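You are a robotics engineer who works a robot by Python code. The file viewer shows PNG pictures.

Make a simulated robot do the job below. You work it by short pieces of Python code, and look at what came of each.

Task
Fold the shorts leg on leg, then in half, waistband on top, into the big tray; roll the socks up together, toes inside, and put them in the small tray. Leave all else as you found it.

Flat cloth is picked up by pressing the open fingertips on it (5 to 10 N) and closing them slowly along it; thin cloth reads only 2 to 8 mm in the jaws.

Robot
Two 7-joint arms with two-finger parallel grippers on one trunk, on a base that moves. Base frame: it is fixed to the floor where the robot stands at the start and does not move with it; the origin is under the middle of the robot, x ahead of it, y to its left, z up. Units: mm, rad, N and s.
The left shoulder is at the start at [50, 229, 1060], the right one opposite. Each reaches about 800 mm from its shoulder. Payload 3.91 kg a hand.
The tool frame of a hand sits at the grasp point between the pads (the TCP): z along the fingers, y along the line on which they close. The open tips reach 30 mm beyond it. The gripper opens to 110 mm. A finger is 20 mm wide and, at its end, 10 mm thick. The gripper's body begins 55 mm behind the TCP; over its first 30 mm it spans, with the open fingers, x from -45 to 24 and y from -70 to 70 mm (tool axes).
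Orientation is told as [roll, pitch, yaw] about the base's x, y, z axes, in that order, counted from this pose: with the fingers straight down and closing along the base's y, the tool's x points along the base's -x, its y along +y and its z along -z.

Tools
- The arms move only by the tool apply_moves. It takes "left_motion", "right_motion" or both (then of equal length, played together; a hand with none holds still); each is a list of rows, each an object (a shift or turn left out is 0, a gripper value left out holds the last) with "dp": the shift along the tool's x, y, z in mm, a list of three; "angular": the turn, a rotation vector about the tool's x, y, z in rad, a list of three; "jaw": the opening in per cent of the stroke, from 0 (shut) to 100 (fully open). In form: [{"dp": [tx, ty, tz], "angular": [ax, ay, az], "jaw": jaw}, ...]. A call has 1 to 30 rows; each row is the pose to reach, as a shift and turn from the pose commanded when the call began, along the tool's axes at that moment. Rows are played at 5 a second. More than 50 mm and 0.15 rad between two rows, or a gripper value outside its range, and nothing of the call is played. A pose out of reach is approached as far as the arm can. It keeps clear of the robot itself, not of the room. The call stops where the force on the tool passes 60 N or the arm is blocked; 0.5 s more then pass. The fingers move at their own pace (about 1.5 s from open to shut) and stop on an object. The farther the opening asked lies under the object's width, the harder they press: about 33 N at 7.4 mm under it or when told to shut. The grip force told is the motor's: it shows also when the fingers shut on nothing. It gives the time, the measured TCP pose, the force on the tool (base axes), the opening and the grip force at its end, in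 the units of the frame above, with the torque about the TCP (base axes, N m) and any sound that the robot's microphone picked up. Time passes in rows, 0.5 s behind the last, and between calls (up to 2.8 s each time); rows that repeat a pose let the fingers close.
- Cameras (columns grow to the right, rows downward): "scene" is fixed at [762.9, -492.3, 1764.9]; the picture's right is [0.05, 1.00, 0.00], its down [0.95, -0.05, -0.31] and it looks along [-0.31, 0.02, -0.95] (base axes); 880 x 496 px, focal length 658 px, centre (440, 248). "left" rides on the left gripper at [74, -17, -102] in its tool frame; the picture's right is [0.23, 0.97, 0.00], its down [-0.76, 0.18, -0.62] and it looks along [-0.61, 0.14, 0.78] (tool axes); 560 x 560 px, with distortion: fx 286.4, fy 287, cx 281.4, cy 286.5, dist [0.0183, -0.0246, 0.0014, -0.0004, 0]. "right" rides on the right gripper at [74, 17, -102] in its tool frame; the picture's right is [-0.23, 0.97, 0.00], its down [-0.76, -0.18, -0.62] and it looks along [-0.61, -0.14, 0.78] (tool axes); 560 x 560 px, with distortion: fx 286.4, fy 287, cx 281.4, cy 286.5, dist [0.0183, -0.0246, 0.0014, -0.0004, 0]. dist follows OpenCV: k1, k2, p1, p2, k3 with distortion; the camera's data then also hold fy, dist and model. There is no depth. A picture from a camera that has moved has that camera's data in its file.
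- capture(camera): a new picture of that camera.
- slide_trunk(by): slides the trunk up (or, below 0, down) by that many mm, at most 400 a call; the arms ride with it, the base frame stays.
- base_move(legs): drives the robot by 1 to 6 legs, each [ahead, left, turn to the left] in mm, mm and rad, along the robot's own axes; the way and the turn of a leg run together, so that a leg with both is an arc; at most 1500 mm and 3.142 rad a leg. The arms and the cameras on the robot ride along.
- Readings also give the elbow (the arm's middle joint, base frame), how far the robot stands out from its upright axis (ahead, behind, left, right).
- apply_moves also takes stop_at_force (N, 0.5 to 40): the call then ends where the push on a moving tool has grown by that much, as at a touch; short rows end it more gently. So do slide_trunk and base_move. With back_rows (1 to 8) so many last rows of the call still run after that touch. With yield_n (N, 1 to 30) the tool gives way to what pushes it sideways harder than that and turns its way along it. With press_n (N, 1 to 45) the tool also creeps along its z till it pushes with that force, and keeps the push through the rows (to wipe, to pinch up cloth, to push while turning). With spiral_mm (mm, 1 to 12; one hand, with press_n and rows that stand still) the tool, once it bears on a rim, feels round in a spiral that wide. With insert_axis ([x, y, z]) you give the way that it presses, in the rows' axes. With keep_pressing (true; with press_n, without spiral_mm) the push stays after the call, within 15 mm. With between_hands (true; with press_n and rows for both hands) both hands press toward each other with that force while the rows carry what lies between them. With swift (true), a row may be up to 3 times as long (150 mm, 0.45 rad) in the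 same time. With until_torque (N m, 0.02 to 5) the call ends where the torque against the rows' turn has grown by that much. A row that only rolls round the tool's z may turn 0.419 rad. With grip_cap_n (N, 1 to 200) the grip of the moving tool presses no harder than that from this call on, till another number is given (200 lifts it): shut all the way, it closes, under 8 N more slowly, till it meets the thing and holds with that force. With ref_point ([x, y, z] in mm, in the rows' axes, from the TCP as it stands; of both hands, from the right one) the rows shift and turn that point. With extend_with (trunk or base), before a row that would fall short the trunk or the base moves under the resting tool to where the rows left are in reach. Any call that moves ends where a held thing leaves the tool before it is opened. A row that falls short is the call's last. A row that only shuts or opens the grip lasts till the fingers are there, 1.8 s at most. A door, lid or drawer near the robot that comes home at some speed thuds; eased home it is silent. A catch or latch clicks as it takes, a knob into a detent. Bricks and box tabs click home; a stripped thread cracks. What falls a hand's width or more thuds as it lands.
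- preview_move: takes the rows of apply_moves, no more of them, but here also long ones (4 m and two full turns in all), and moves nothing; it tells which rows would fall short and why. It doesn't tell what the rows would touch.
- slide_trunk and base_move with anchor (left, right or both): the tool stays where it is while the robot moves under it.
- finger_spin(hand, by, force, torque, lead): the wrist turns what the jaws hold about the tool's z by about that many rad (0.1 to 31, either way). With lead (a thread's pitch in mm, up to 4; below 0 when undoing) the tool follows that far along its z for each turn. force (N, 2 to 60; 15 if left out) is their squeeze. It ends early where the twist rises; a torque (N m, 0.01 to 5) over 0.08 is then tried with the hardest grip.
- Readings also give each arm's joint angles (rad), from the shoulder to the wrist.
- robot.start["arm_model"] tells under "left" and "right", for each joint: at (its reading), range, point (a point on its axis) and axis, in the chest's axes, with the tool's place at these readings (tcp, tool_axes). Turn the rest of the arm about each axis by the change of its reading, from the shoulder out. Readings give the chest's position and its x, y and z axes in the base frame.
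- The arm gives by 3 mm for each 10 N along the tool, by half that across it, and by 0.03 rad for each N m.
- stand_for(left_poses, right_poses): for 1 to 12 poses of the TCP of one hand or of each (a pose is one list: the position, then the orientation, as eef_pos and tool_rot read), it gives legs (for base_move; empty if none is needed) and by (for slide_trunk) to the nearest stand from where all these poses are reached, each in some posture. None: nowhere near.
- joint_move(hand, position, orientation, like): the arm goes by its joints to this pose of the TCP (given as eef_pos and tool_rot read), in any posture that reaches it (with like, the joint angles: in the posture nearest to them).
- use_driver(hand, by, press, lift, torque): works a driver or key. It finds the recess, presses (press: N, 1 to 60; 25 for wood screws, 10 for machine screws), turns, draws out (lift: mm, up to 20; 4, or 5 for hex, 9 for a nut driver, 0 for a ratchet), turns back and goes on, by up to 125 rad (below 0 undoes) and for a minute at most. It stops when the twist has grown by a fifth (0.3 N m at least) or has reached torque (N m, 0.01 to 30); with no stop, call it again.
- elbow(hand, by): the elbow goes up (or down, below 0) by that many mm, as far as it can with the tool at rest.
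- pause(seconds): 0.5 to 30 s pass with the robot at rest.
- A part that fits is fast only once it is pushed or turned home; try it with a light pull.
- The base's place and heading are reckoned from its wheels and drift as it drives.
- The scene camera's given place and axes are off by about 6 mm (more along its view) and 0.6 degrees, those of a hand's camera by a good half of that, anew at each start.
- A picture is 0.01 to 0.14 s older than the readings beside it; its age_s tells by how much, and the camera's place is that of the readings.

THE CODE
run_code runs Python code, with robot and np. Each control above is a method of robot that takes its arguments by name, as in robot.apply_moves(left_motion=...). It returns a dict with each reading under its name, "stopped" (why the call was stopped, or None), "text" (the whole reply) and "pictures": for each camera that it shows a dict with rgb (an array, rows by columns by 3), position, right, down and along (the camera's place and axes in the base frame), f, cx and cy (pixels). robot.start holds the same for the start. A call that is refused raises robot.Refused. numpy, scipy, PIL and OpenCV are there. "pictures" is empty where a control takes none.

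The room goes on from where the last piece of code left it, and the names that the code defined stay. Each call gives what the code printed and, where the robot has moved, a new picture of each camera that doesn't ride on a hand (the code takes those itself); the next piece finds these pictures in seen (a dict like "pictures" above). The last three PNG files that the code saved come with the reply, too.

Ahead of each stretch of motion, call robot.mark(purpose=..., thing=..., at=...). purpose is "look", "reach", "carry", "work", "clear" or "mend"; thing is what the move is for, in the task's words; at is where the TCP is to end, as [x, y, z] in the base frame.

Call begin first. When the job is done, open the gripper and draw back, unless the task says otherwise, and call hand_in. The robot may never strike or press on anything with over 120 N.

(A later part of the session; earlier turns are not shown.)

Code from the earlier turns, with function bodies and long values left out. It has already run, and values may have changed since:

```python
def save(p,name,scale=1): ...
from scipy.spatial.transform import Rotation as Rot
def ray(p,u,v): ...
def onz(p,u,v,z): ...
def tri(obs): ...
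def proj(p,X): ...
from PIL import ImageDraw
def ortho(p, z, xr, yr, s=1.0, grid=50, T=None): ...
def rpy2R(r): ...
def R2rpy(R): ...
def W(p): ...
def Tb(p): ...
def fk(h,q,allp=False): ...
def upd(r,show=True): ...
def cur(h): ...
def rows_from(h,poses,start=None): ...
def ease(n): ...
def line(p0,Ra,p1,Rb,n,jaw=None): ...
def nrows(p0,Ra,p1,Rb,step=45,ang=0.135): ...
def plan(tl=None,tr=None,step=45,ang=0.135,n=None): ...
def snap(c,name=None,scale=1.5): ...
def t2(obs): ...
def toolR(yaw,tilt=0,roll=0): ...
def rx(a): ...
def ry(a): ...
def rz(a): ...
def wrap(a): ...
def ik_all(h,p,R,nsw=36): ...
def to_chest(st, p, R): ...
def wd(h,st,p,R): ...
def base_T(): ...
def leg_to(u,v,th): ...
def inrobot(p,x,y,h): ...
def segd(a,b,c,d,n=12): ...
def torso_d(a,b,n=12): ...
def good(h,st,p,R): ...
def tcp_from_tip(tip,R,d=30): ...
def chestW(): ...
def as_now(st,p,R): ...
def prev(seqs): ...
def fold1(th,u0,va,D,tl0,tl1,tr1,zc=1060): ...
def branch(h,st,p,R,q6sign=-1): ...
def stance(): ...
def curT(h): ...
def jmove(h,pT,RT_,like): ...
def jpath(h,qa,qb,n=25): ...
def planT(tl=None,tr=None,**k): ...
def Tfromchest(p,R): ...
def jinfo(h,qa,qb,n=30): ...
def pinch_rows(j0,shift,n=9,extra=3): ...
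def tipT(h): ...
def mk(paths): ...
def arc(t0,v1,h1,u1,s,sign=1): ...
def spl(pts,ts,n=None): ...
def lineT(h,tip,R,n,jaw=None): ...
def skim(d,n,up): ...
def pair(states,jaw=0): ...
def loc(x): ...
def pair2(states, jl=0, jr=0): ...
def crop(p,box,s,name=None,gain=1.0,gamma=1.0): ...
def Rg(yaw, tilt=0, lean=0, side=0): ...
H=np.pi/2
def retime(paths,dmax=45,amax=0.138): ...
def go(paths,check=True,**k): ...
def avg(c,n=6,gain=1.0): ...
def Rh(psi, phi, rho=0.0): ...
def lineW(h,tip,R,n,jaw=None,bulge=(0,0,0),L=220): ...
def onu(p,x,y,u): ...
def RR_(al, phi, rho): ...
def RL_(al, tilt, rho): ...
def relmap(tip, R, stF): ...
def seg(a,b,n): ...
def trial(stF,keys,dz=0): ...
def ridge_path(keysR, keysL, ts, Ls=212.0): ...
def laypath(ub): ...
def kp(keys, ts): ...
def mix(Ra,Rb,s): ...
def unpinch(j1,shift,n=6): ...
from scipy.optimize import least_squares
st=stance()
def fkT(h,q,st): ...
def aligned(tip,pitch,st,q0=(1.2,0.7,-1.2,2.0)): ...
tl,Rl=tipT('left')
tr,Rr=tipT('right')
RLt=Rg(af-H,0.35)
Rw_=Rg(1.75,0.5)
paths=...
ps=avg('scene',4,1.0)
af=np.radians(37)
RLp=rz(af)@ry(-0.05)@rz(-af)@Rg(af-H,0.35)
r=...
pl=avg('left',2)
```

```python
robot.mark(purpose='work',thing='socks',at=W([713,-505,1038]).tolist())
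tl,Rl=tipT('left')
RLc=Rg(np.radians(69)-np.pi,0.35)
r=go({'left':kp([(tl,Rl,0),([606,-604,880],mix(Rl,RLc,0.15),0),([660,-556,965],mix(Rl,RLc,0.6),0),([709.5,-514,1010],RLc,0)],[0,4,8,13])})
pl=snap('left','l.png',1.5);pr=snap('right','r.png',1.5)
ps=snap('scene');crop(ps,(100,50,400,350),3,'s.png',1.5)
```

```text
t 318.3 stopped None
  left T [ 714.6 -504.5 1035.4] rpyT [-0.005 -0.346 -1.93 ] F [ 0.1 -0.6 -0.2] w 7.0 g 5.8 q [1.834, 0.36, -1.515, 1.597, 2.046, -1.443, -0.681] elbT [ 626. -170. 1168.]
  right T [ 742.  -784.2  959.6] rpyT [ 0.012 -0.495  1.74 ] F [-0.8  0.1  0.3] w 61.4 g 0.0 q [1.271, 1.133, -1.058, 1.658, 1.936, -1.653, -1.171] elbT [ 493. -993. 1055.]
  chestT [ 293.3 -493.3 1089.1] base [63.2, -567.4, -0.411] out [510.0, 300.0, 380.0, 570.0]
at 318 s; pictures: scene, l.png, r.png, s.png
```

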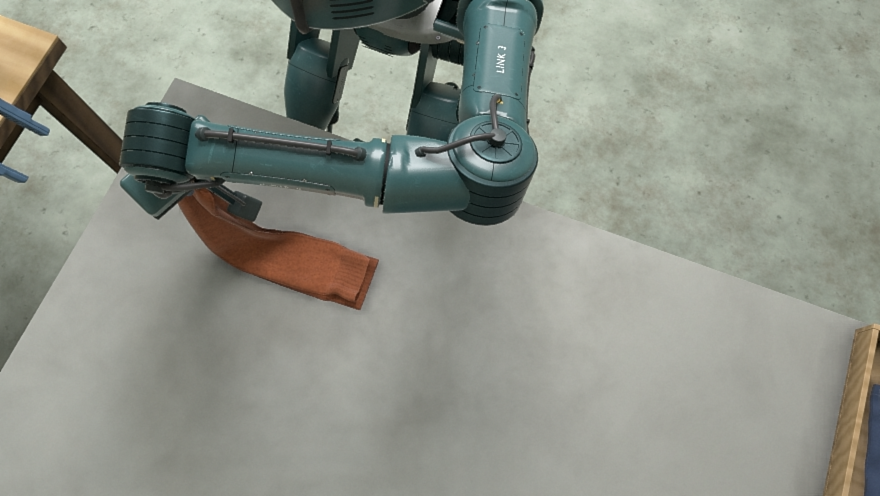

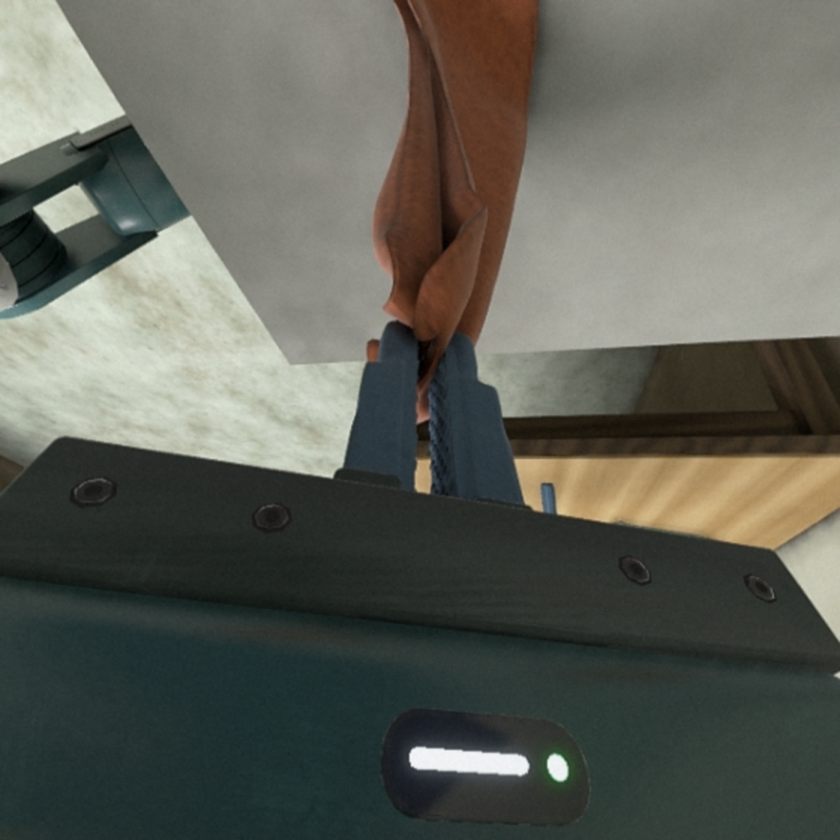

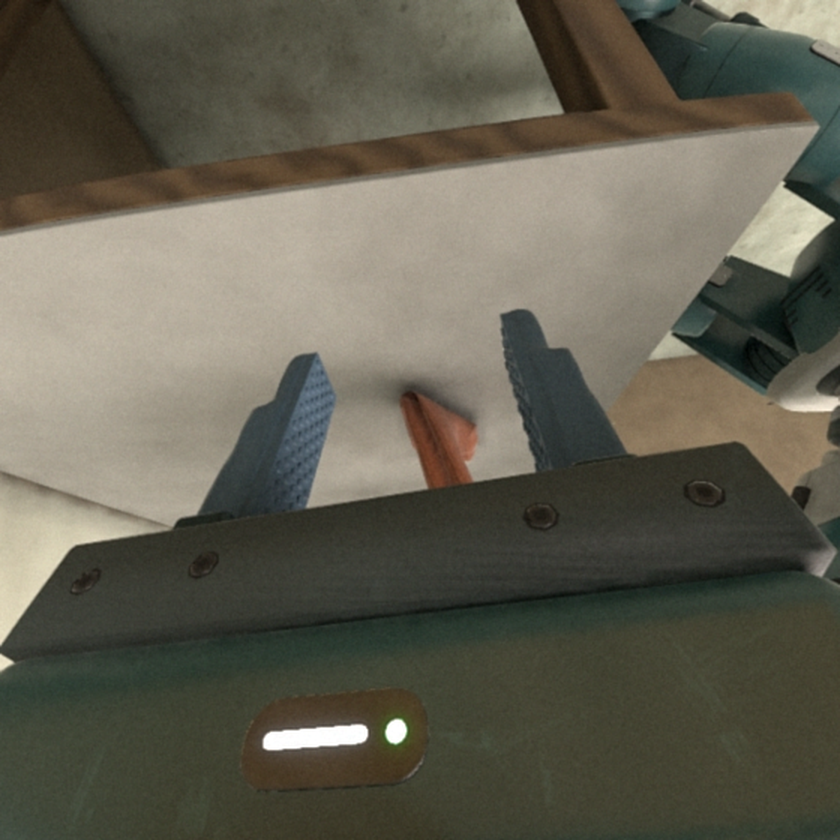

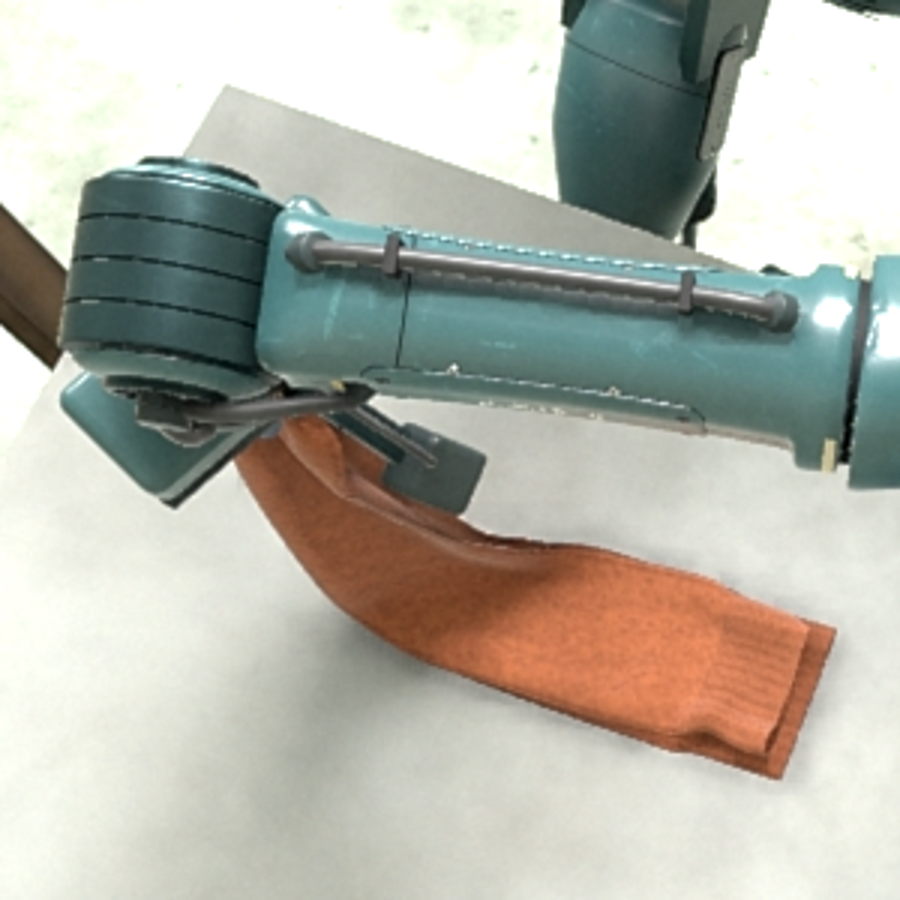

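```python
st=stance()
def wound(tip,pitch,S0=-4.97):
    x,c=aligned(np.array(tip,float),pitch,st)
    S=least_squares(lambda s:[fkT('right',list(x)+[0,0,s[0]],st)[1][2,1]],[S0]).x[0]
    q=list(x)+[S/2+0.07,0.0,S/2-0.07];t,R,_=fkT('right',q,st);return np.array(q),t,R
qF,tF,RF=wound([715,-500,990],0.08);q0,t0_,R0_=wound(tF-98*RF[:,2],0.08)
print(qF.round(2),tF.round(1),RF.round(2),q0.round(2),t0_.round(1),R0_.round(2),sep='\n')
_,Rp,_=fkT('right',qF+[0,0,0,0,0,0,0.1],st);print('spin axis . z',Rot.from_matrix(RF.T@Rp).as_rotvec())
robot.mark(purpose='reach',thing='socks',at=W(tcp_from_tip(tF,RF)).tolist())
try:
    r=jmove('right',tcp_from_tip(t0_,R0_),R0_,q0);print(r['text'][:300])
except robot.Refused as e: print('refused',e)
pl=snap('left','l.png',1.5);pr=snap('right','r.png',1.5)
```

```text
[ 1.26  1.05 -1.52  2.24 -2.42  0.   -2.56]
[ 715.  -500.   990.2]
[[-0.03 -0.94  0.35]
 [-0.07  0.35  0.93]
 [-1.   -0.   -0.08]]
[ 0.63  1.42 -0.92  2.47 -2.44  0.   -2.58]
[ 680.6 -591.4  998.2]
[[-0.04 -0.86  0.51]
 [-0.07  0.52  0.85]
 [-1.   -0.   -0.08]]
spin axis . z [ 1.65893448e-06 -4.09132232e-06  9.99999998e-02]
t 324.6 stopped None
  left T [ 714.5 -504.  1035.4] rpyT [-0.005 -0.346 -1.928] F [ 0.1 -0.4 -0.4] w 7.0 g 6.1 q [1.834, 0.361, -1.515, 1.599, 2.044, -1.443, -0.679] elbT [ 625. -169. 1168.]
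  right T [ 665.2 -616.8 1001.1] rpyT [-0.021 -1.489  1.047] F [-2.2 -0.5  0. ] w 61.4 g 0.1 q [0.604, 1.415, -0.89, 2.47, -2.271, 0.01, -2.744] elbT [  397. -1025.  1044.]
  chestT [ 293.3 -493.4 1089.2] base [63.2, -567.4, -0.411] out [490.0, 300.0, 380.0, 600.0]
t: 324.6
left_eef_pos: [442.5, -754.2, 1035.4]
left_tool_rot: [-0.005, -0.346, -2.354]
left_ft_force: [-0.1, -0.4, -0.4]
left_wrist_torque: [0.04, -0.04, 0.02]
left_gripper_width: 7.0
left_grip_force: 6.1
left_joint angles: [1.834, 0.361, -1.515, 1.599, 2.044, -1.443, -0.679]
left_elbow: [499.8, -41
at 325 s; pictures: scene, l.png, r.png
```

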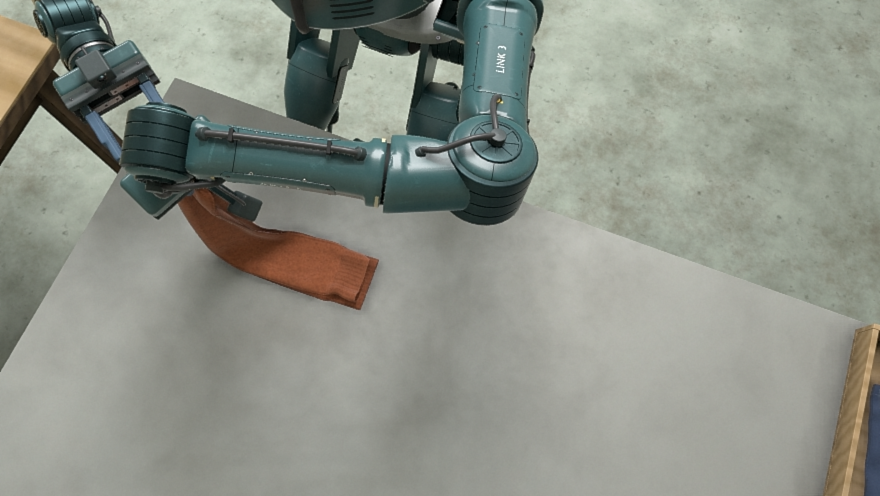

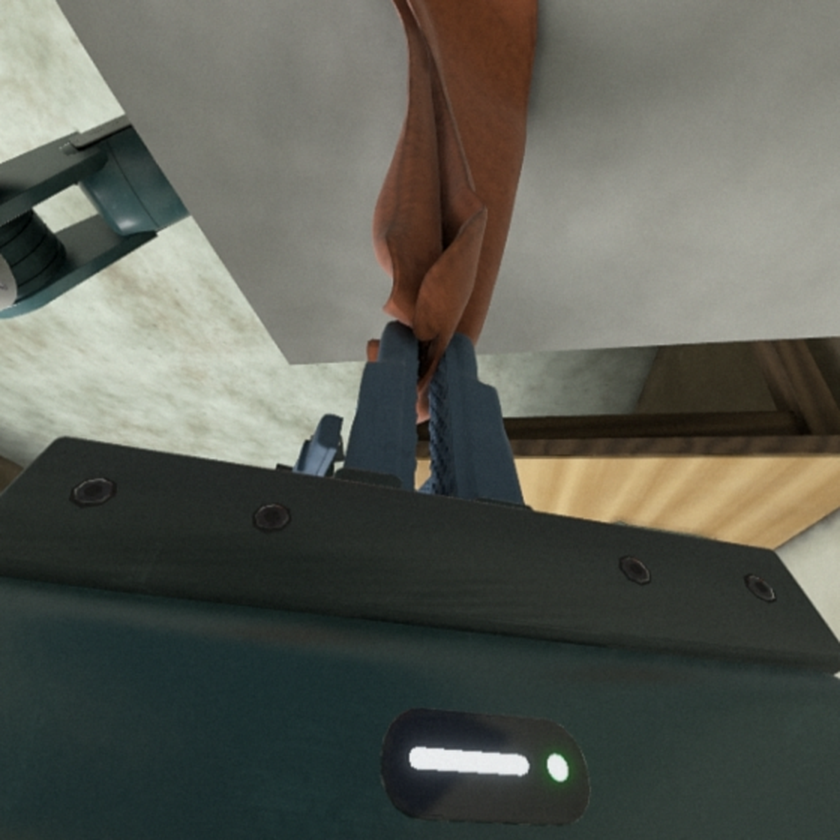

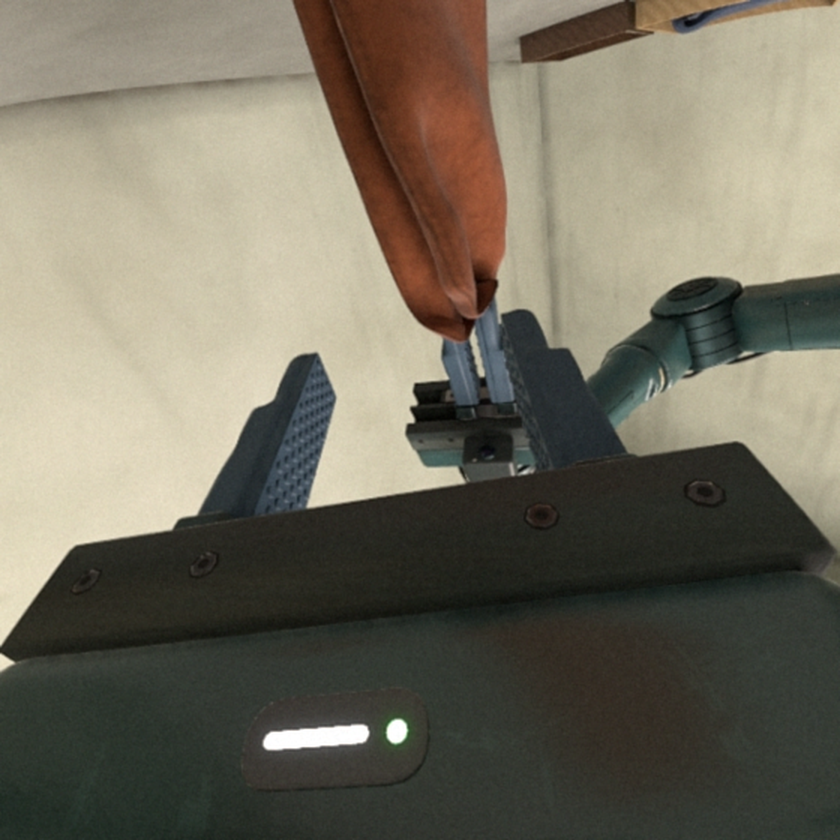

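```python
print(tipT('left')[0].round(1),tipT('right')[0].round(1))
qF,tF,RF=wound([715,-499,987],0.08)
try:
    r=jmove('right',tcp_from_tip(tF,RF),RF,qF)
except robot.Refused as e: print('refused',e)
print(tipT('left')[0].round(1),tipT('right')[0].round(1))
pl=snap('left');pr=snap('right');save(pl,'l.png',2);save(pr,'r.png',2)
```

```text
[ 710.8 -513.5 1007.2] [ 680.7 -591.2  998.6]
t 326.4 stopped None
  left T [ 714.5 -504.2 1035.5] rpyT [-0.005 -0.346 -1.928] F [ 0.1 -0.2 -0.4] w 7.0 g 6.2 q [1.834, 0.361, -1.515, 1.599, 2.044, -1.443, -0.679] elbT [ 625. -169. 1168.]
  right T [ 704.4 -526.8  989.2] rpyT [-0.009 -1.489  1.218] F [-2.4 -1.   0.4] w 61.4 g 0.0 q [1.234, 1.04, -1.51, 2.234, -2.253, 0.009, -2.733] elbT [ 514. -977. 1033.]
  chestT [ 293.3 -493.4 1089.2] base [63.2, -567.4, -0.411] out [490.0, 300.0, 380.0, 540.0]
[ 710.8 -513.7 1007.3] [ 715.  -498.8  986.7]
at 326 s; pictures: scene, l.png, r.png
```

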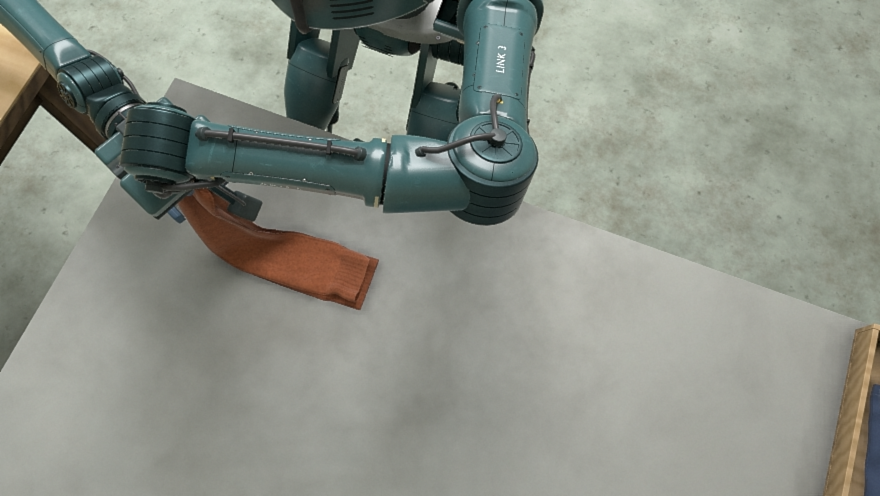

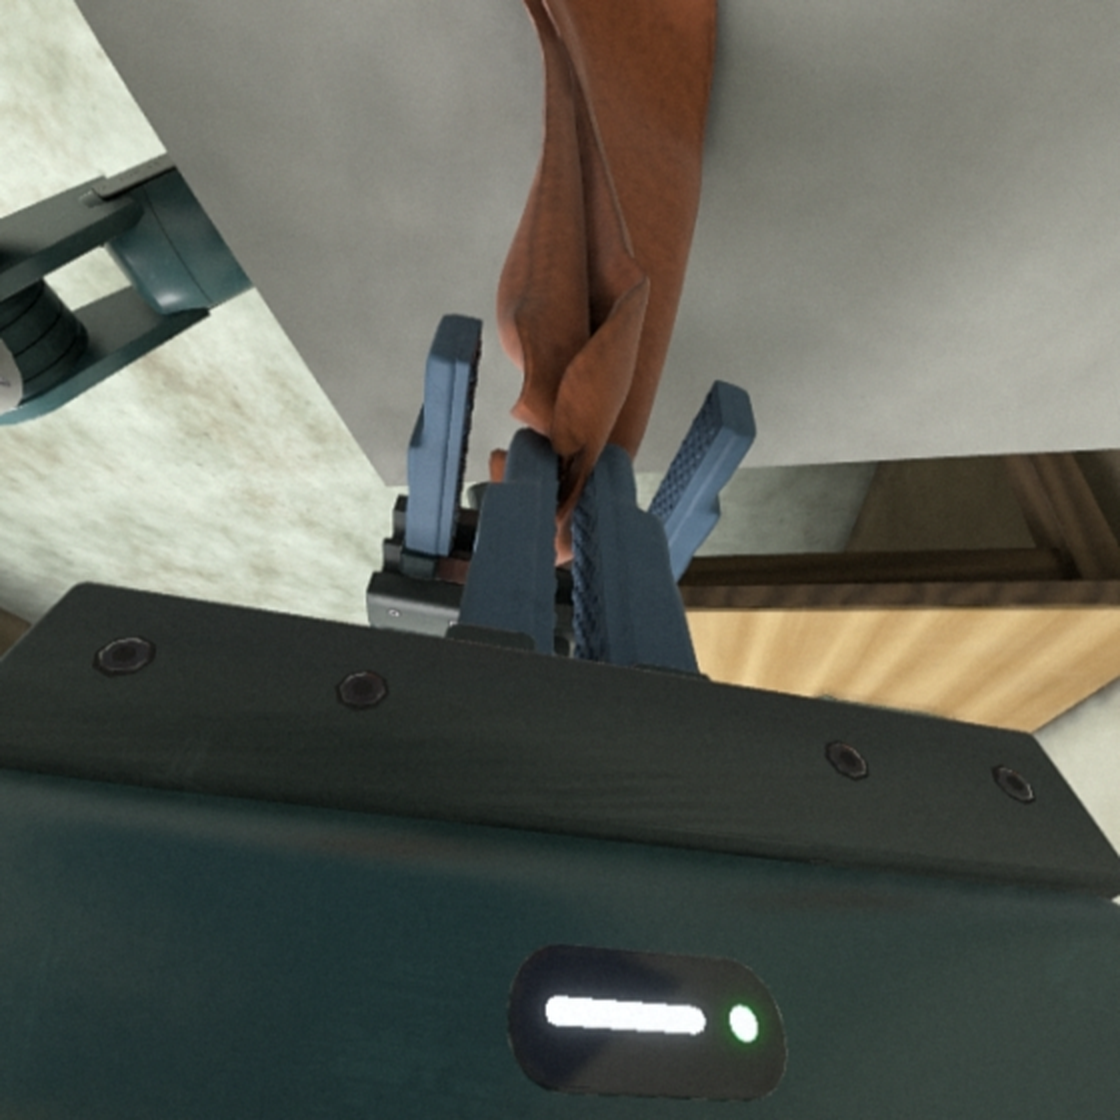

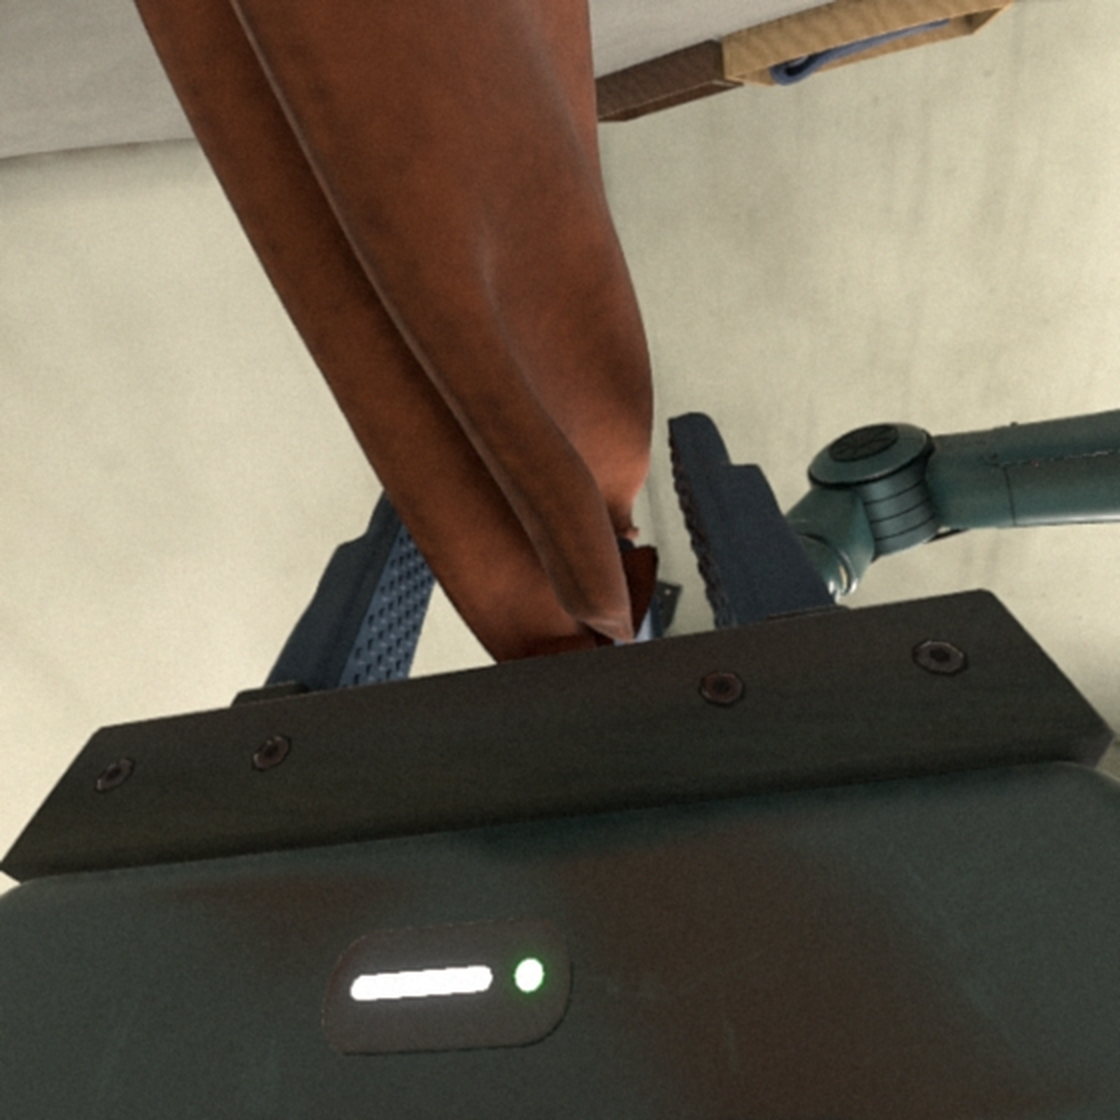

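```python
im=crop(pl,(170,130,410,330),5,None,1.5,0.9);dr=ImageDraw.Draw(im)
t,R=tipT('right')
for sy in (-1,1):
    for sx in (-10,10):
        for th_ in (0,10):
            p=t+R[:,1]*sy*(30.7+th_)+R[:,0]*sx;q=proj(pl,W(p));x,y=(q[0]-170+.5)*5,(q[1]-130+.5)*5;dr.ellipse([x-3,y-3,x+3,y+3],fill='red' if sx<0 else 'yellow')
t,R=tipT('left')
for sy in (-1,1):
    for th_ in (0,10):
        p=t+R[:,1]*sy*(3.5+th_)+R[:,0]*10;q=proj(pl,W(p));x,y=(q[0]-170+.5)*5,(q[1]-130+.5)*5;dr.ellipse([x-3,y-3,x+3,y+3],fill='lime')
im.save('l.png')
```

```text
at 326 s; pictures: l.png
```

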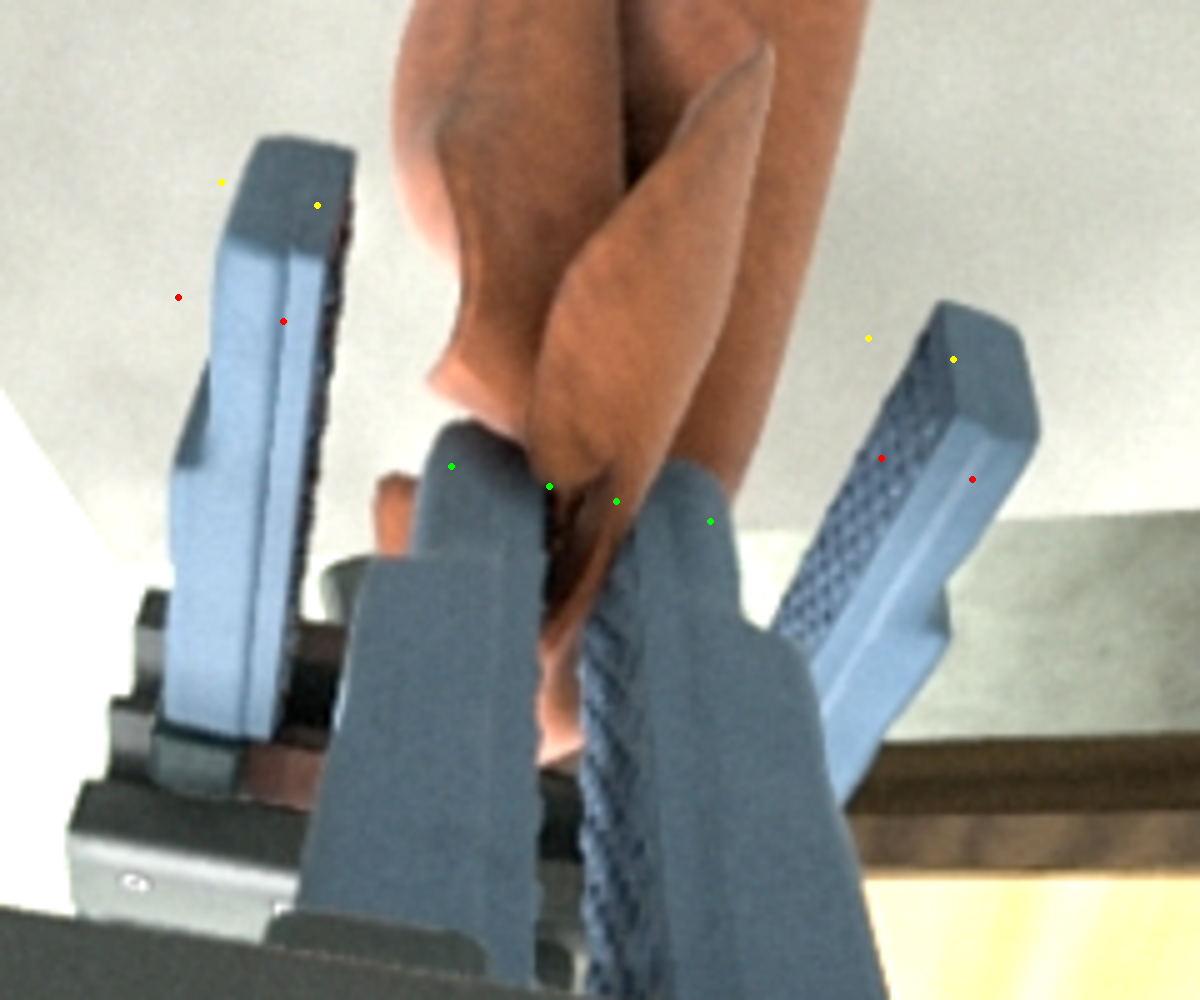

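```python
robot.mark(purpose='work',thing='socks',at=W(tcp_from_tip(tF,RF)).tolist())
tl,Rl=tipT('left');far=np.array([np.sin(np.radians(69)),-np.cos(np.radians(69)),0])
dl=Rl.T@(np.array([0,0,4.5])+3.5*far)
n=7
r=upd(robot.apply_moves(left_motion=[{'dp':(dl*min(1,(i+1)/2)).tolist()} for i in range(n)],right_motion=[{'dp':[0,0,0],'jaw':float(max(0,55-13*(i+1)))} for i in range(n)]))
pl=snap('left');pr=snap('right');save(pl,'l.png',2);save(pr,'r.png',1.5)
```

```text
t 333.4 stopped None
  left T [ 718.1 -505.4 1039.5] rpyT [-0.003 -0.346 -1.928] F [ 1.2 -0.9  0.1] w 7.1 g 7.3 q [1.838, 0.353, -1.511, 1.576, 2.047, -1.452, -0.688] elbT [ 626. -172. 1169.]
  right T [ 704.2 -526.8  989.1] rpyT [-0.015 -1.489  1.225] F [-3.5 -0.5  0.4] w 6.3 g 11.6 q [1.236, 1.04, -1.51, 2.234, -2.255, 0.007, -2.735] elbT [ 514. -977. 1033.]
  chestT [ 293.3 -493.4 1089.2] base [63.2, -567.4, -0.411] out [500.0, 300.0, 380.0, 540.0]
at 333 s; pictures: scene, l.png, r.png
```

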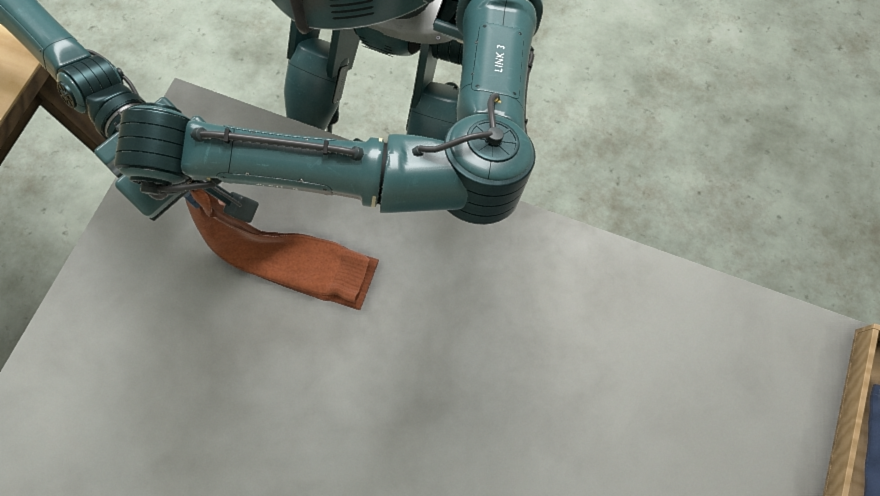

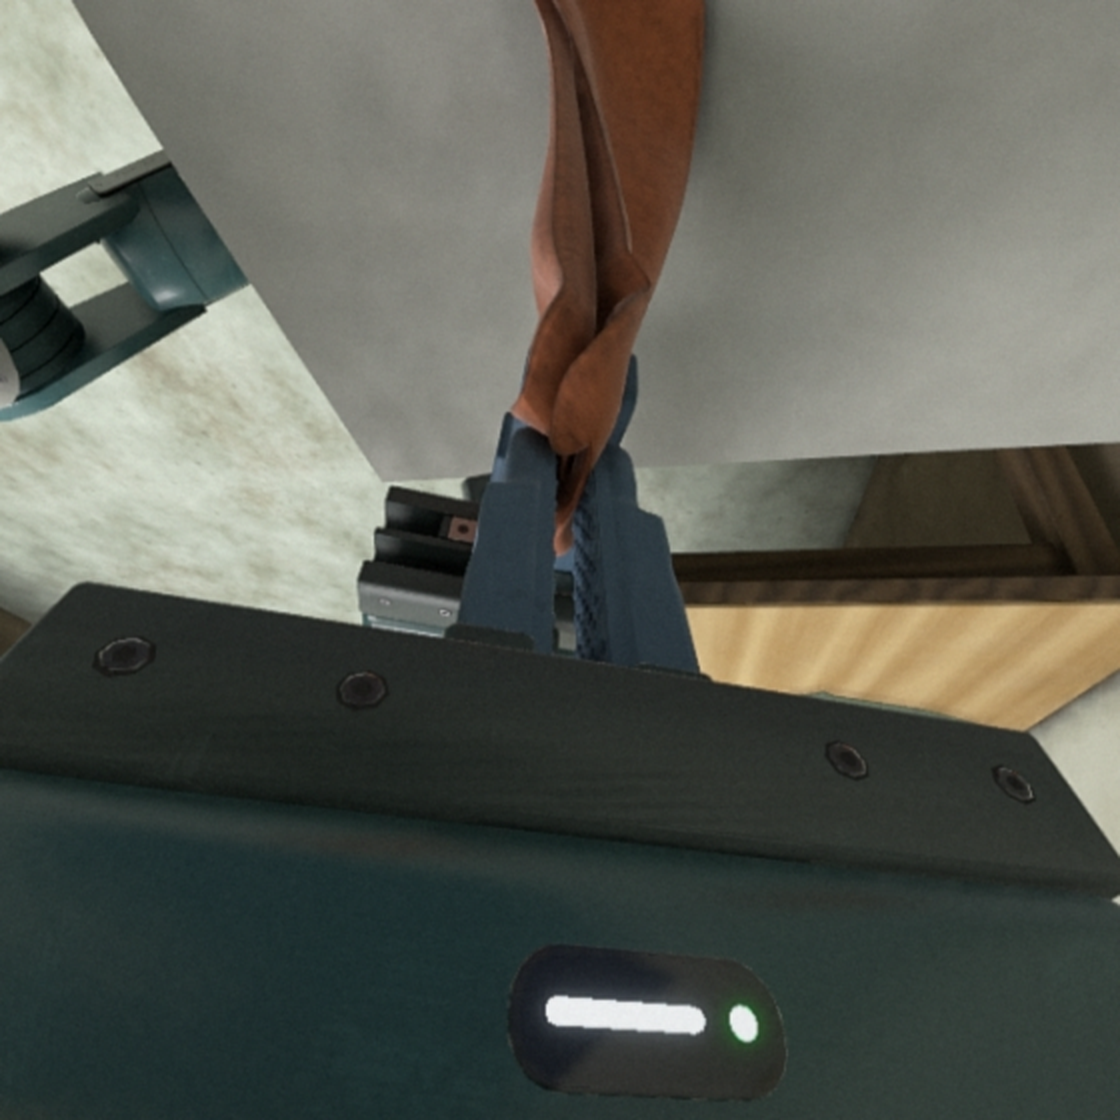

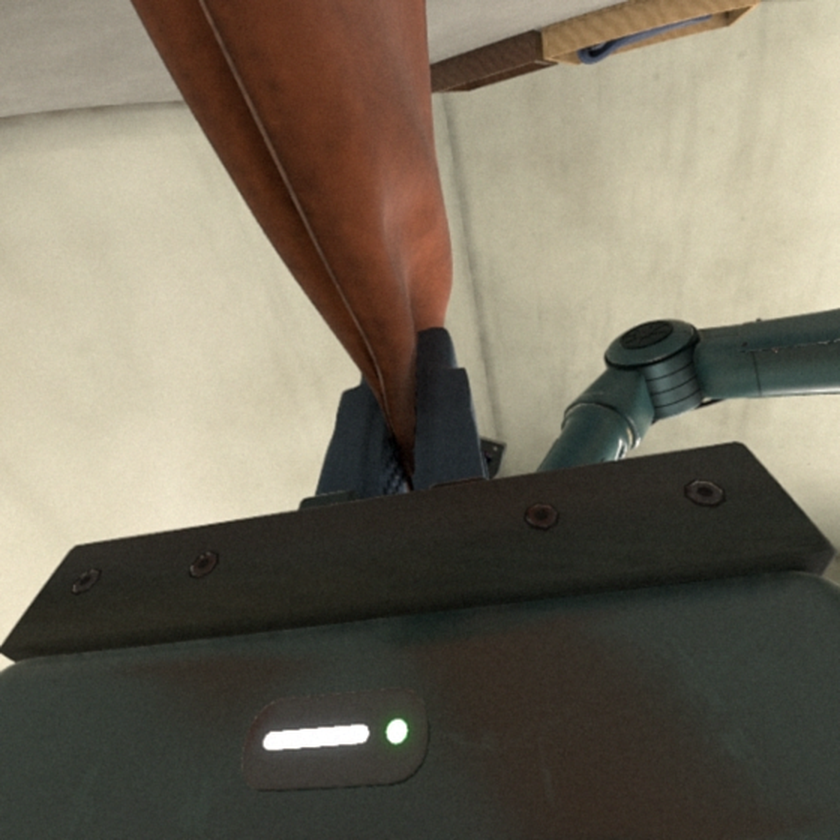

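```python
robot.mark(purpose='clear',thing='socks',at=W([735,-465,1125]).tolist())
tl,Rl=tipT('left');ax=tipT('right')[1][:,2]
RLv=Rg(np.radians(69)-np.pi,0.5)
r=go({'left':[(tl,Rl,25)]},check=False)
r=go({'left':kp([(tl,Rl,25),(tl+[0,0,42]+6*ax,Rl,40),(tl+[0,0,95]+35*ax,RLv,70)],[0,3,7])})
print(robot.preview_move(right_motion=[{'angular':[0,0,0.41*(i+1)]} for i in range(26)])['text'])
pl=snap('left');save(pl,'l.png',2)
ps=snap('scene');crop(ps,(80,50,400,350),3,'s.png',1.5)
```

```text
t 334.2 stopped None
  left T [ 718.2 -505.5 1039.5] rpyT [-0.003 -0.346 -1.937] F [ 0.2 -0.6  0.2] w 27.2 g 0.1 q [1.836, 0.351, -1.51, 1.573, 2.047, -1.457, -0.698] elbT [ 626. -173. 1169.]
  right T [ 704.9 -526.8  990.3] rpyT [-0.015 -1.487  1.224] F [-2.5 -0.8  0.2] w 5.3 g 32.9 q [1.237, 1.04, -1.51, 2.234, -2.253, 0.01, -2.733] elbT [ 514. -977. 1034.]
  chestT [ 293.3 -493.4 1089.2] base [63.2, -567.4, -0.411] out [500.0, 300.0, 380.0, 540.0]
t 336.2 stopped None
  left T [ 731.9 -469.  1130.5] rpyT [-0.007 -0.496 -1.934] F [ 0.  -0.3  0.1] w 76.7 g 0.1 q [1.897, 0.424, -1.375, 1.422, 2.21, -1.599, -0.798] elbT [ 613. -150. 1187.]
  right T [ 704.8 -526.8  990.3] rpyT [-0.017 -1.487  1.227] F [-2.4 -0.8  0.1] w 5.3 g 32.8 q [1.234, 1.04, -1.51, 2.234, -2.255, 0.009, -2.733] elbT [ 514. -977. 1034.]
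  chestT [ 293.5 -493.4 1090.1] base [63.2, -567.4, -0.411] out [530.0, 300.0, 410.0, 540.0]
Traceback (most recent call last):
  File "code132", line 6, in <module>
    print(robot.preview_move(right_motion=[{'angular':[0,0,0.41*(i+1)]} for i in range(26)])['text'])
          ~~~~~~~~~~~~~~~~~~^^^^^^^^^^^^^^^^^^^^^^^^^^^^^^^^^^^^^^^^^^^^^^^^^^^^^^^^^^^^^^^^
Refused: 7.38 is not a number from -6.98132 to 6.98132
at 336 s; pictures: scene
```

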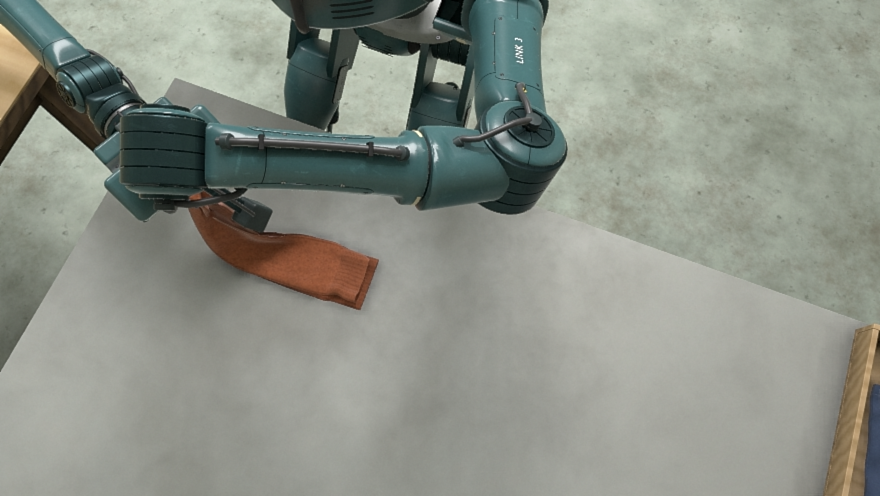

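```python
print(robot.preview_move(right_motion=[{'angular':[0,0,0.41*(i+1)]} for i in range(17)])['text'])
print(robot.preview_move(right_motion=[{'angular':[0,0,Rot.from_rotvec([0,0,0.41*(i+1)]).as_rotvec()[2]]} for i in range(26)])['text'])
pl=avg('left',2,1.3);save(pl,'l.png',2)
```

```text
every row is in reach
right hand would fall short: row 8, 9, 10, 11, 12, 13, 23, 24, 25, 26 (row 8: joint 5, 7 at its end (1 is at the shoulder); short by 1.0 mm and 2.112 rad; another posture of the arm reaches the last pose; with extend_with the robot looks for a place from which the rows are in reach)
at 336 s; pictures: scene, l.png
```

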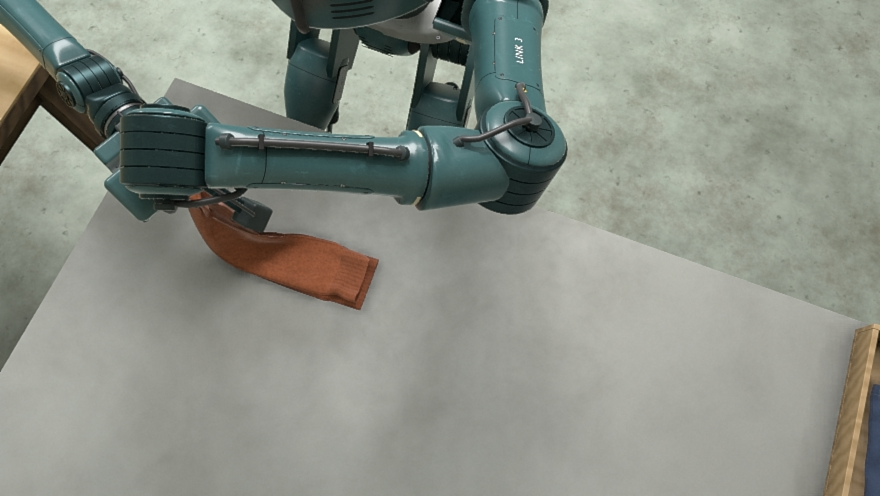

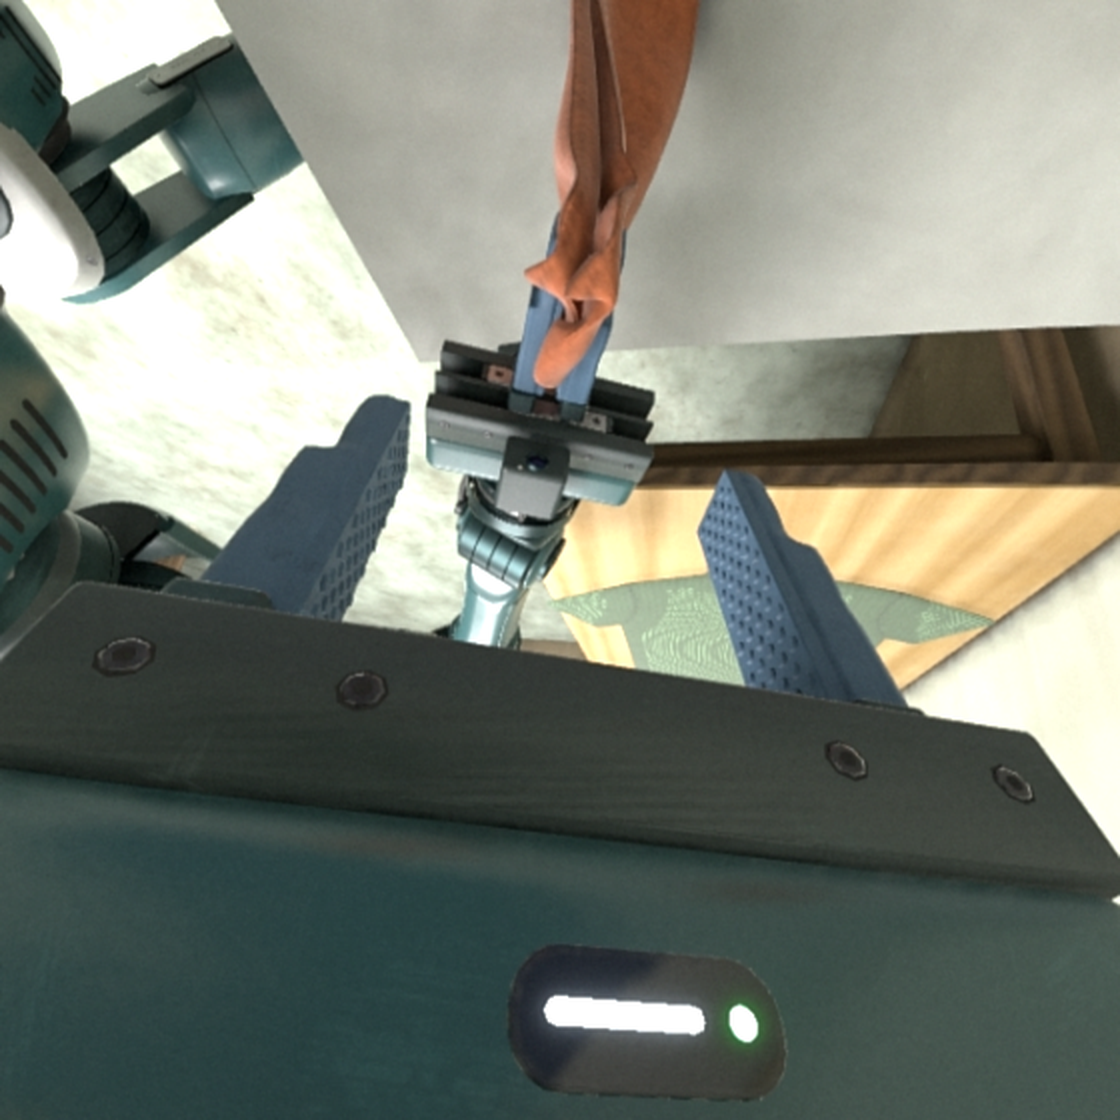

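```python
robot.mark(purpose='work',thing='socks',at=W(tcp_from_tip(*tipT('right'))).tolist())
def spin(a,n): return [{'angular':[0,0,a*(i+1)/n]} for i in range(n)]
r=upd(robot.apply_moves(right_motion=spin(3.6,10)))
pl=snap('left');crop(pl,(160,0,440,280),4,'l.png',1.3,0.9)
pr=snap('right');save(pr,'r.png',1.5)
ps=snap('scene');crop(ps,(80,50,400,350),3,'s.png',1.5)
```

```text
t 338.9 stopped None
  left T [ 732.1 -469.  1130. ] rpyT [-0.007 -0.496 -1.934] F [ 0.2 -0.1  0.3] w 76.7 g 0.0 q [1.899, 0.422, -1.374, 1.419, 2.211, -1.602, -0.798] elbT [ 613. -151. 1186.]
  right T [ 704.8 -527.2  989.8] rpyT [-1.393  1.108  2.943] F [-2.8 -0.6 -0.1] w 4.6 g 33.4 q [1.241, 1.042, -1.515, 2.232, -0.489, 0.003, -0.897] elbT [ 514. -977. 1033.]
  chestT [ 293.5 -493.2 1088.2] base [63.2, -567.4, -0.411] out [530.0, 300.0, 400.0, 540.0]
at 341 s; pictures: scene, l.png, r.png, s.png
```

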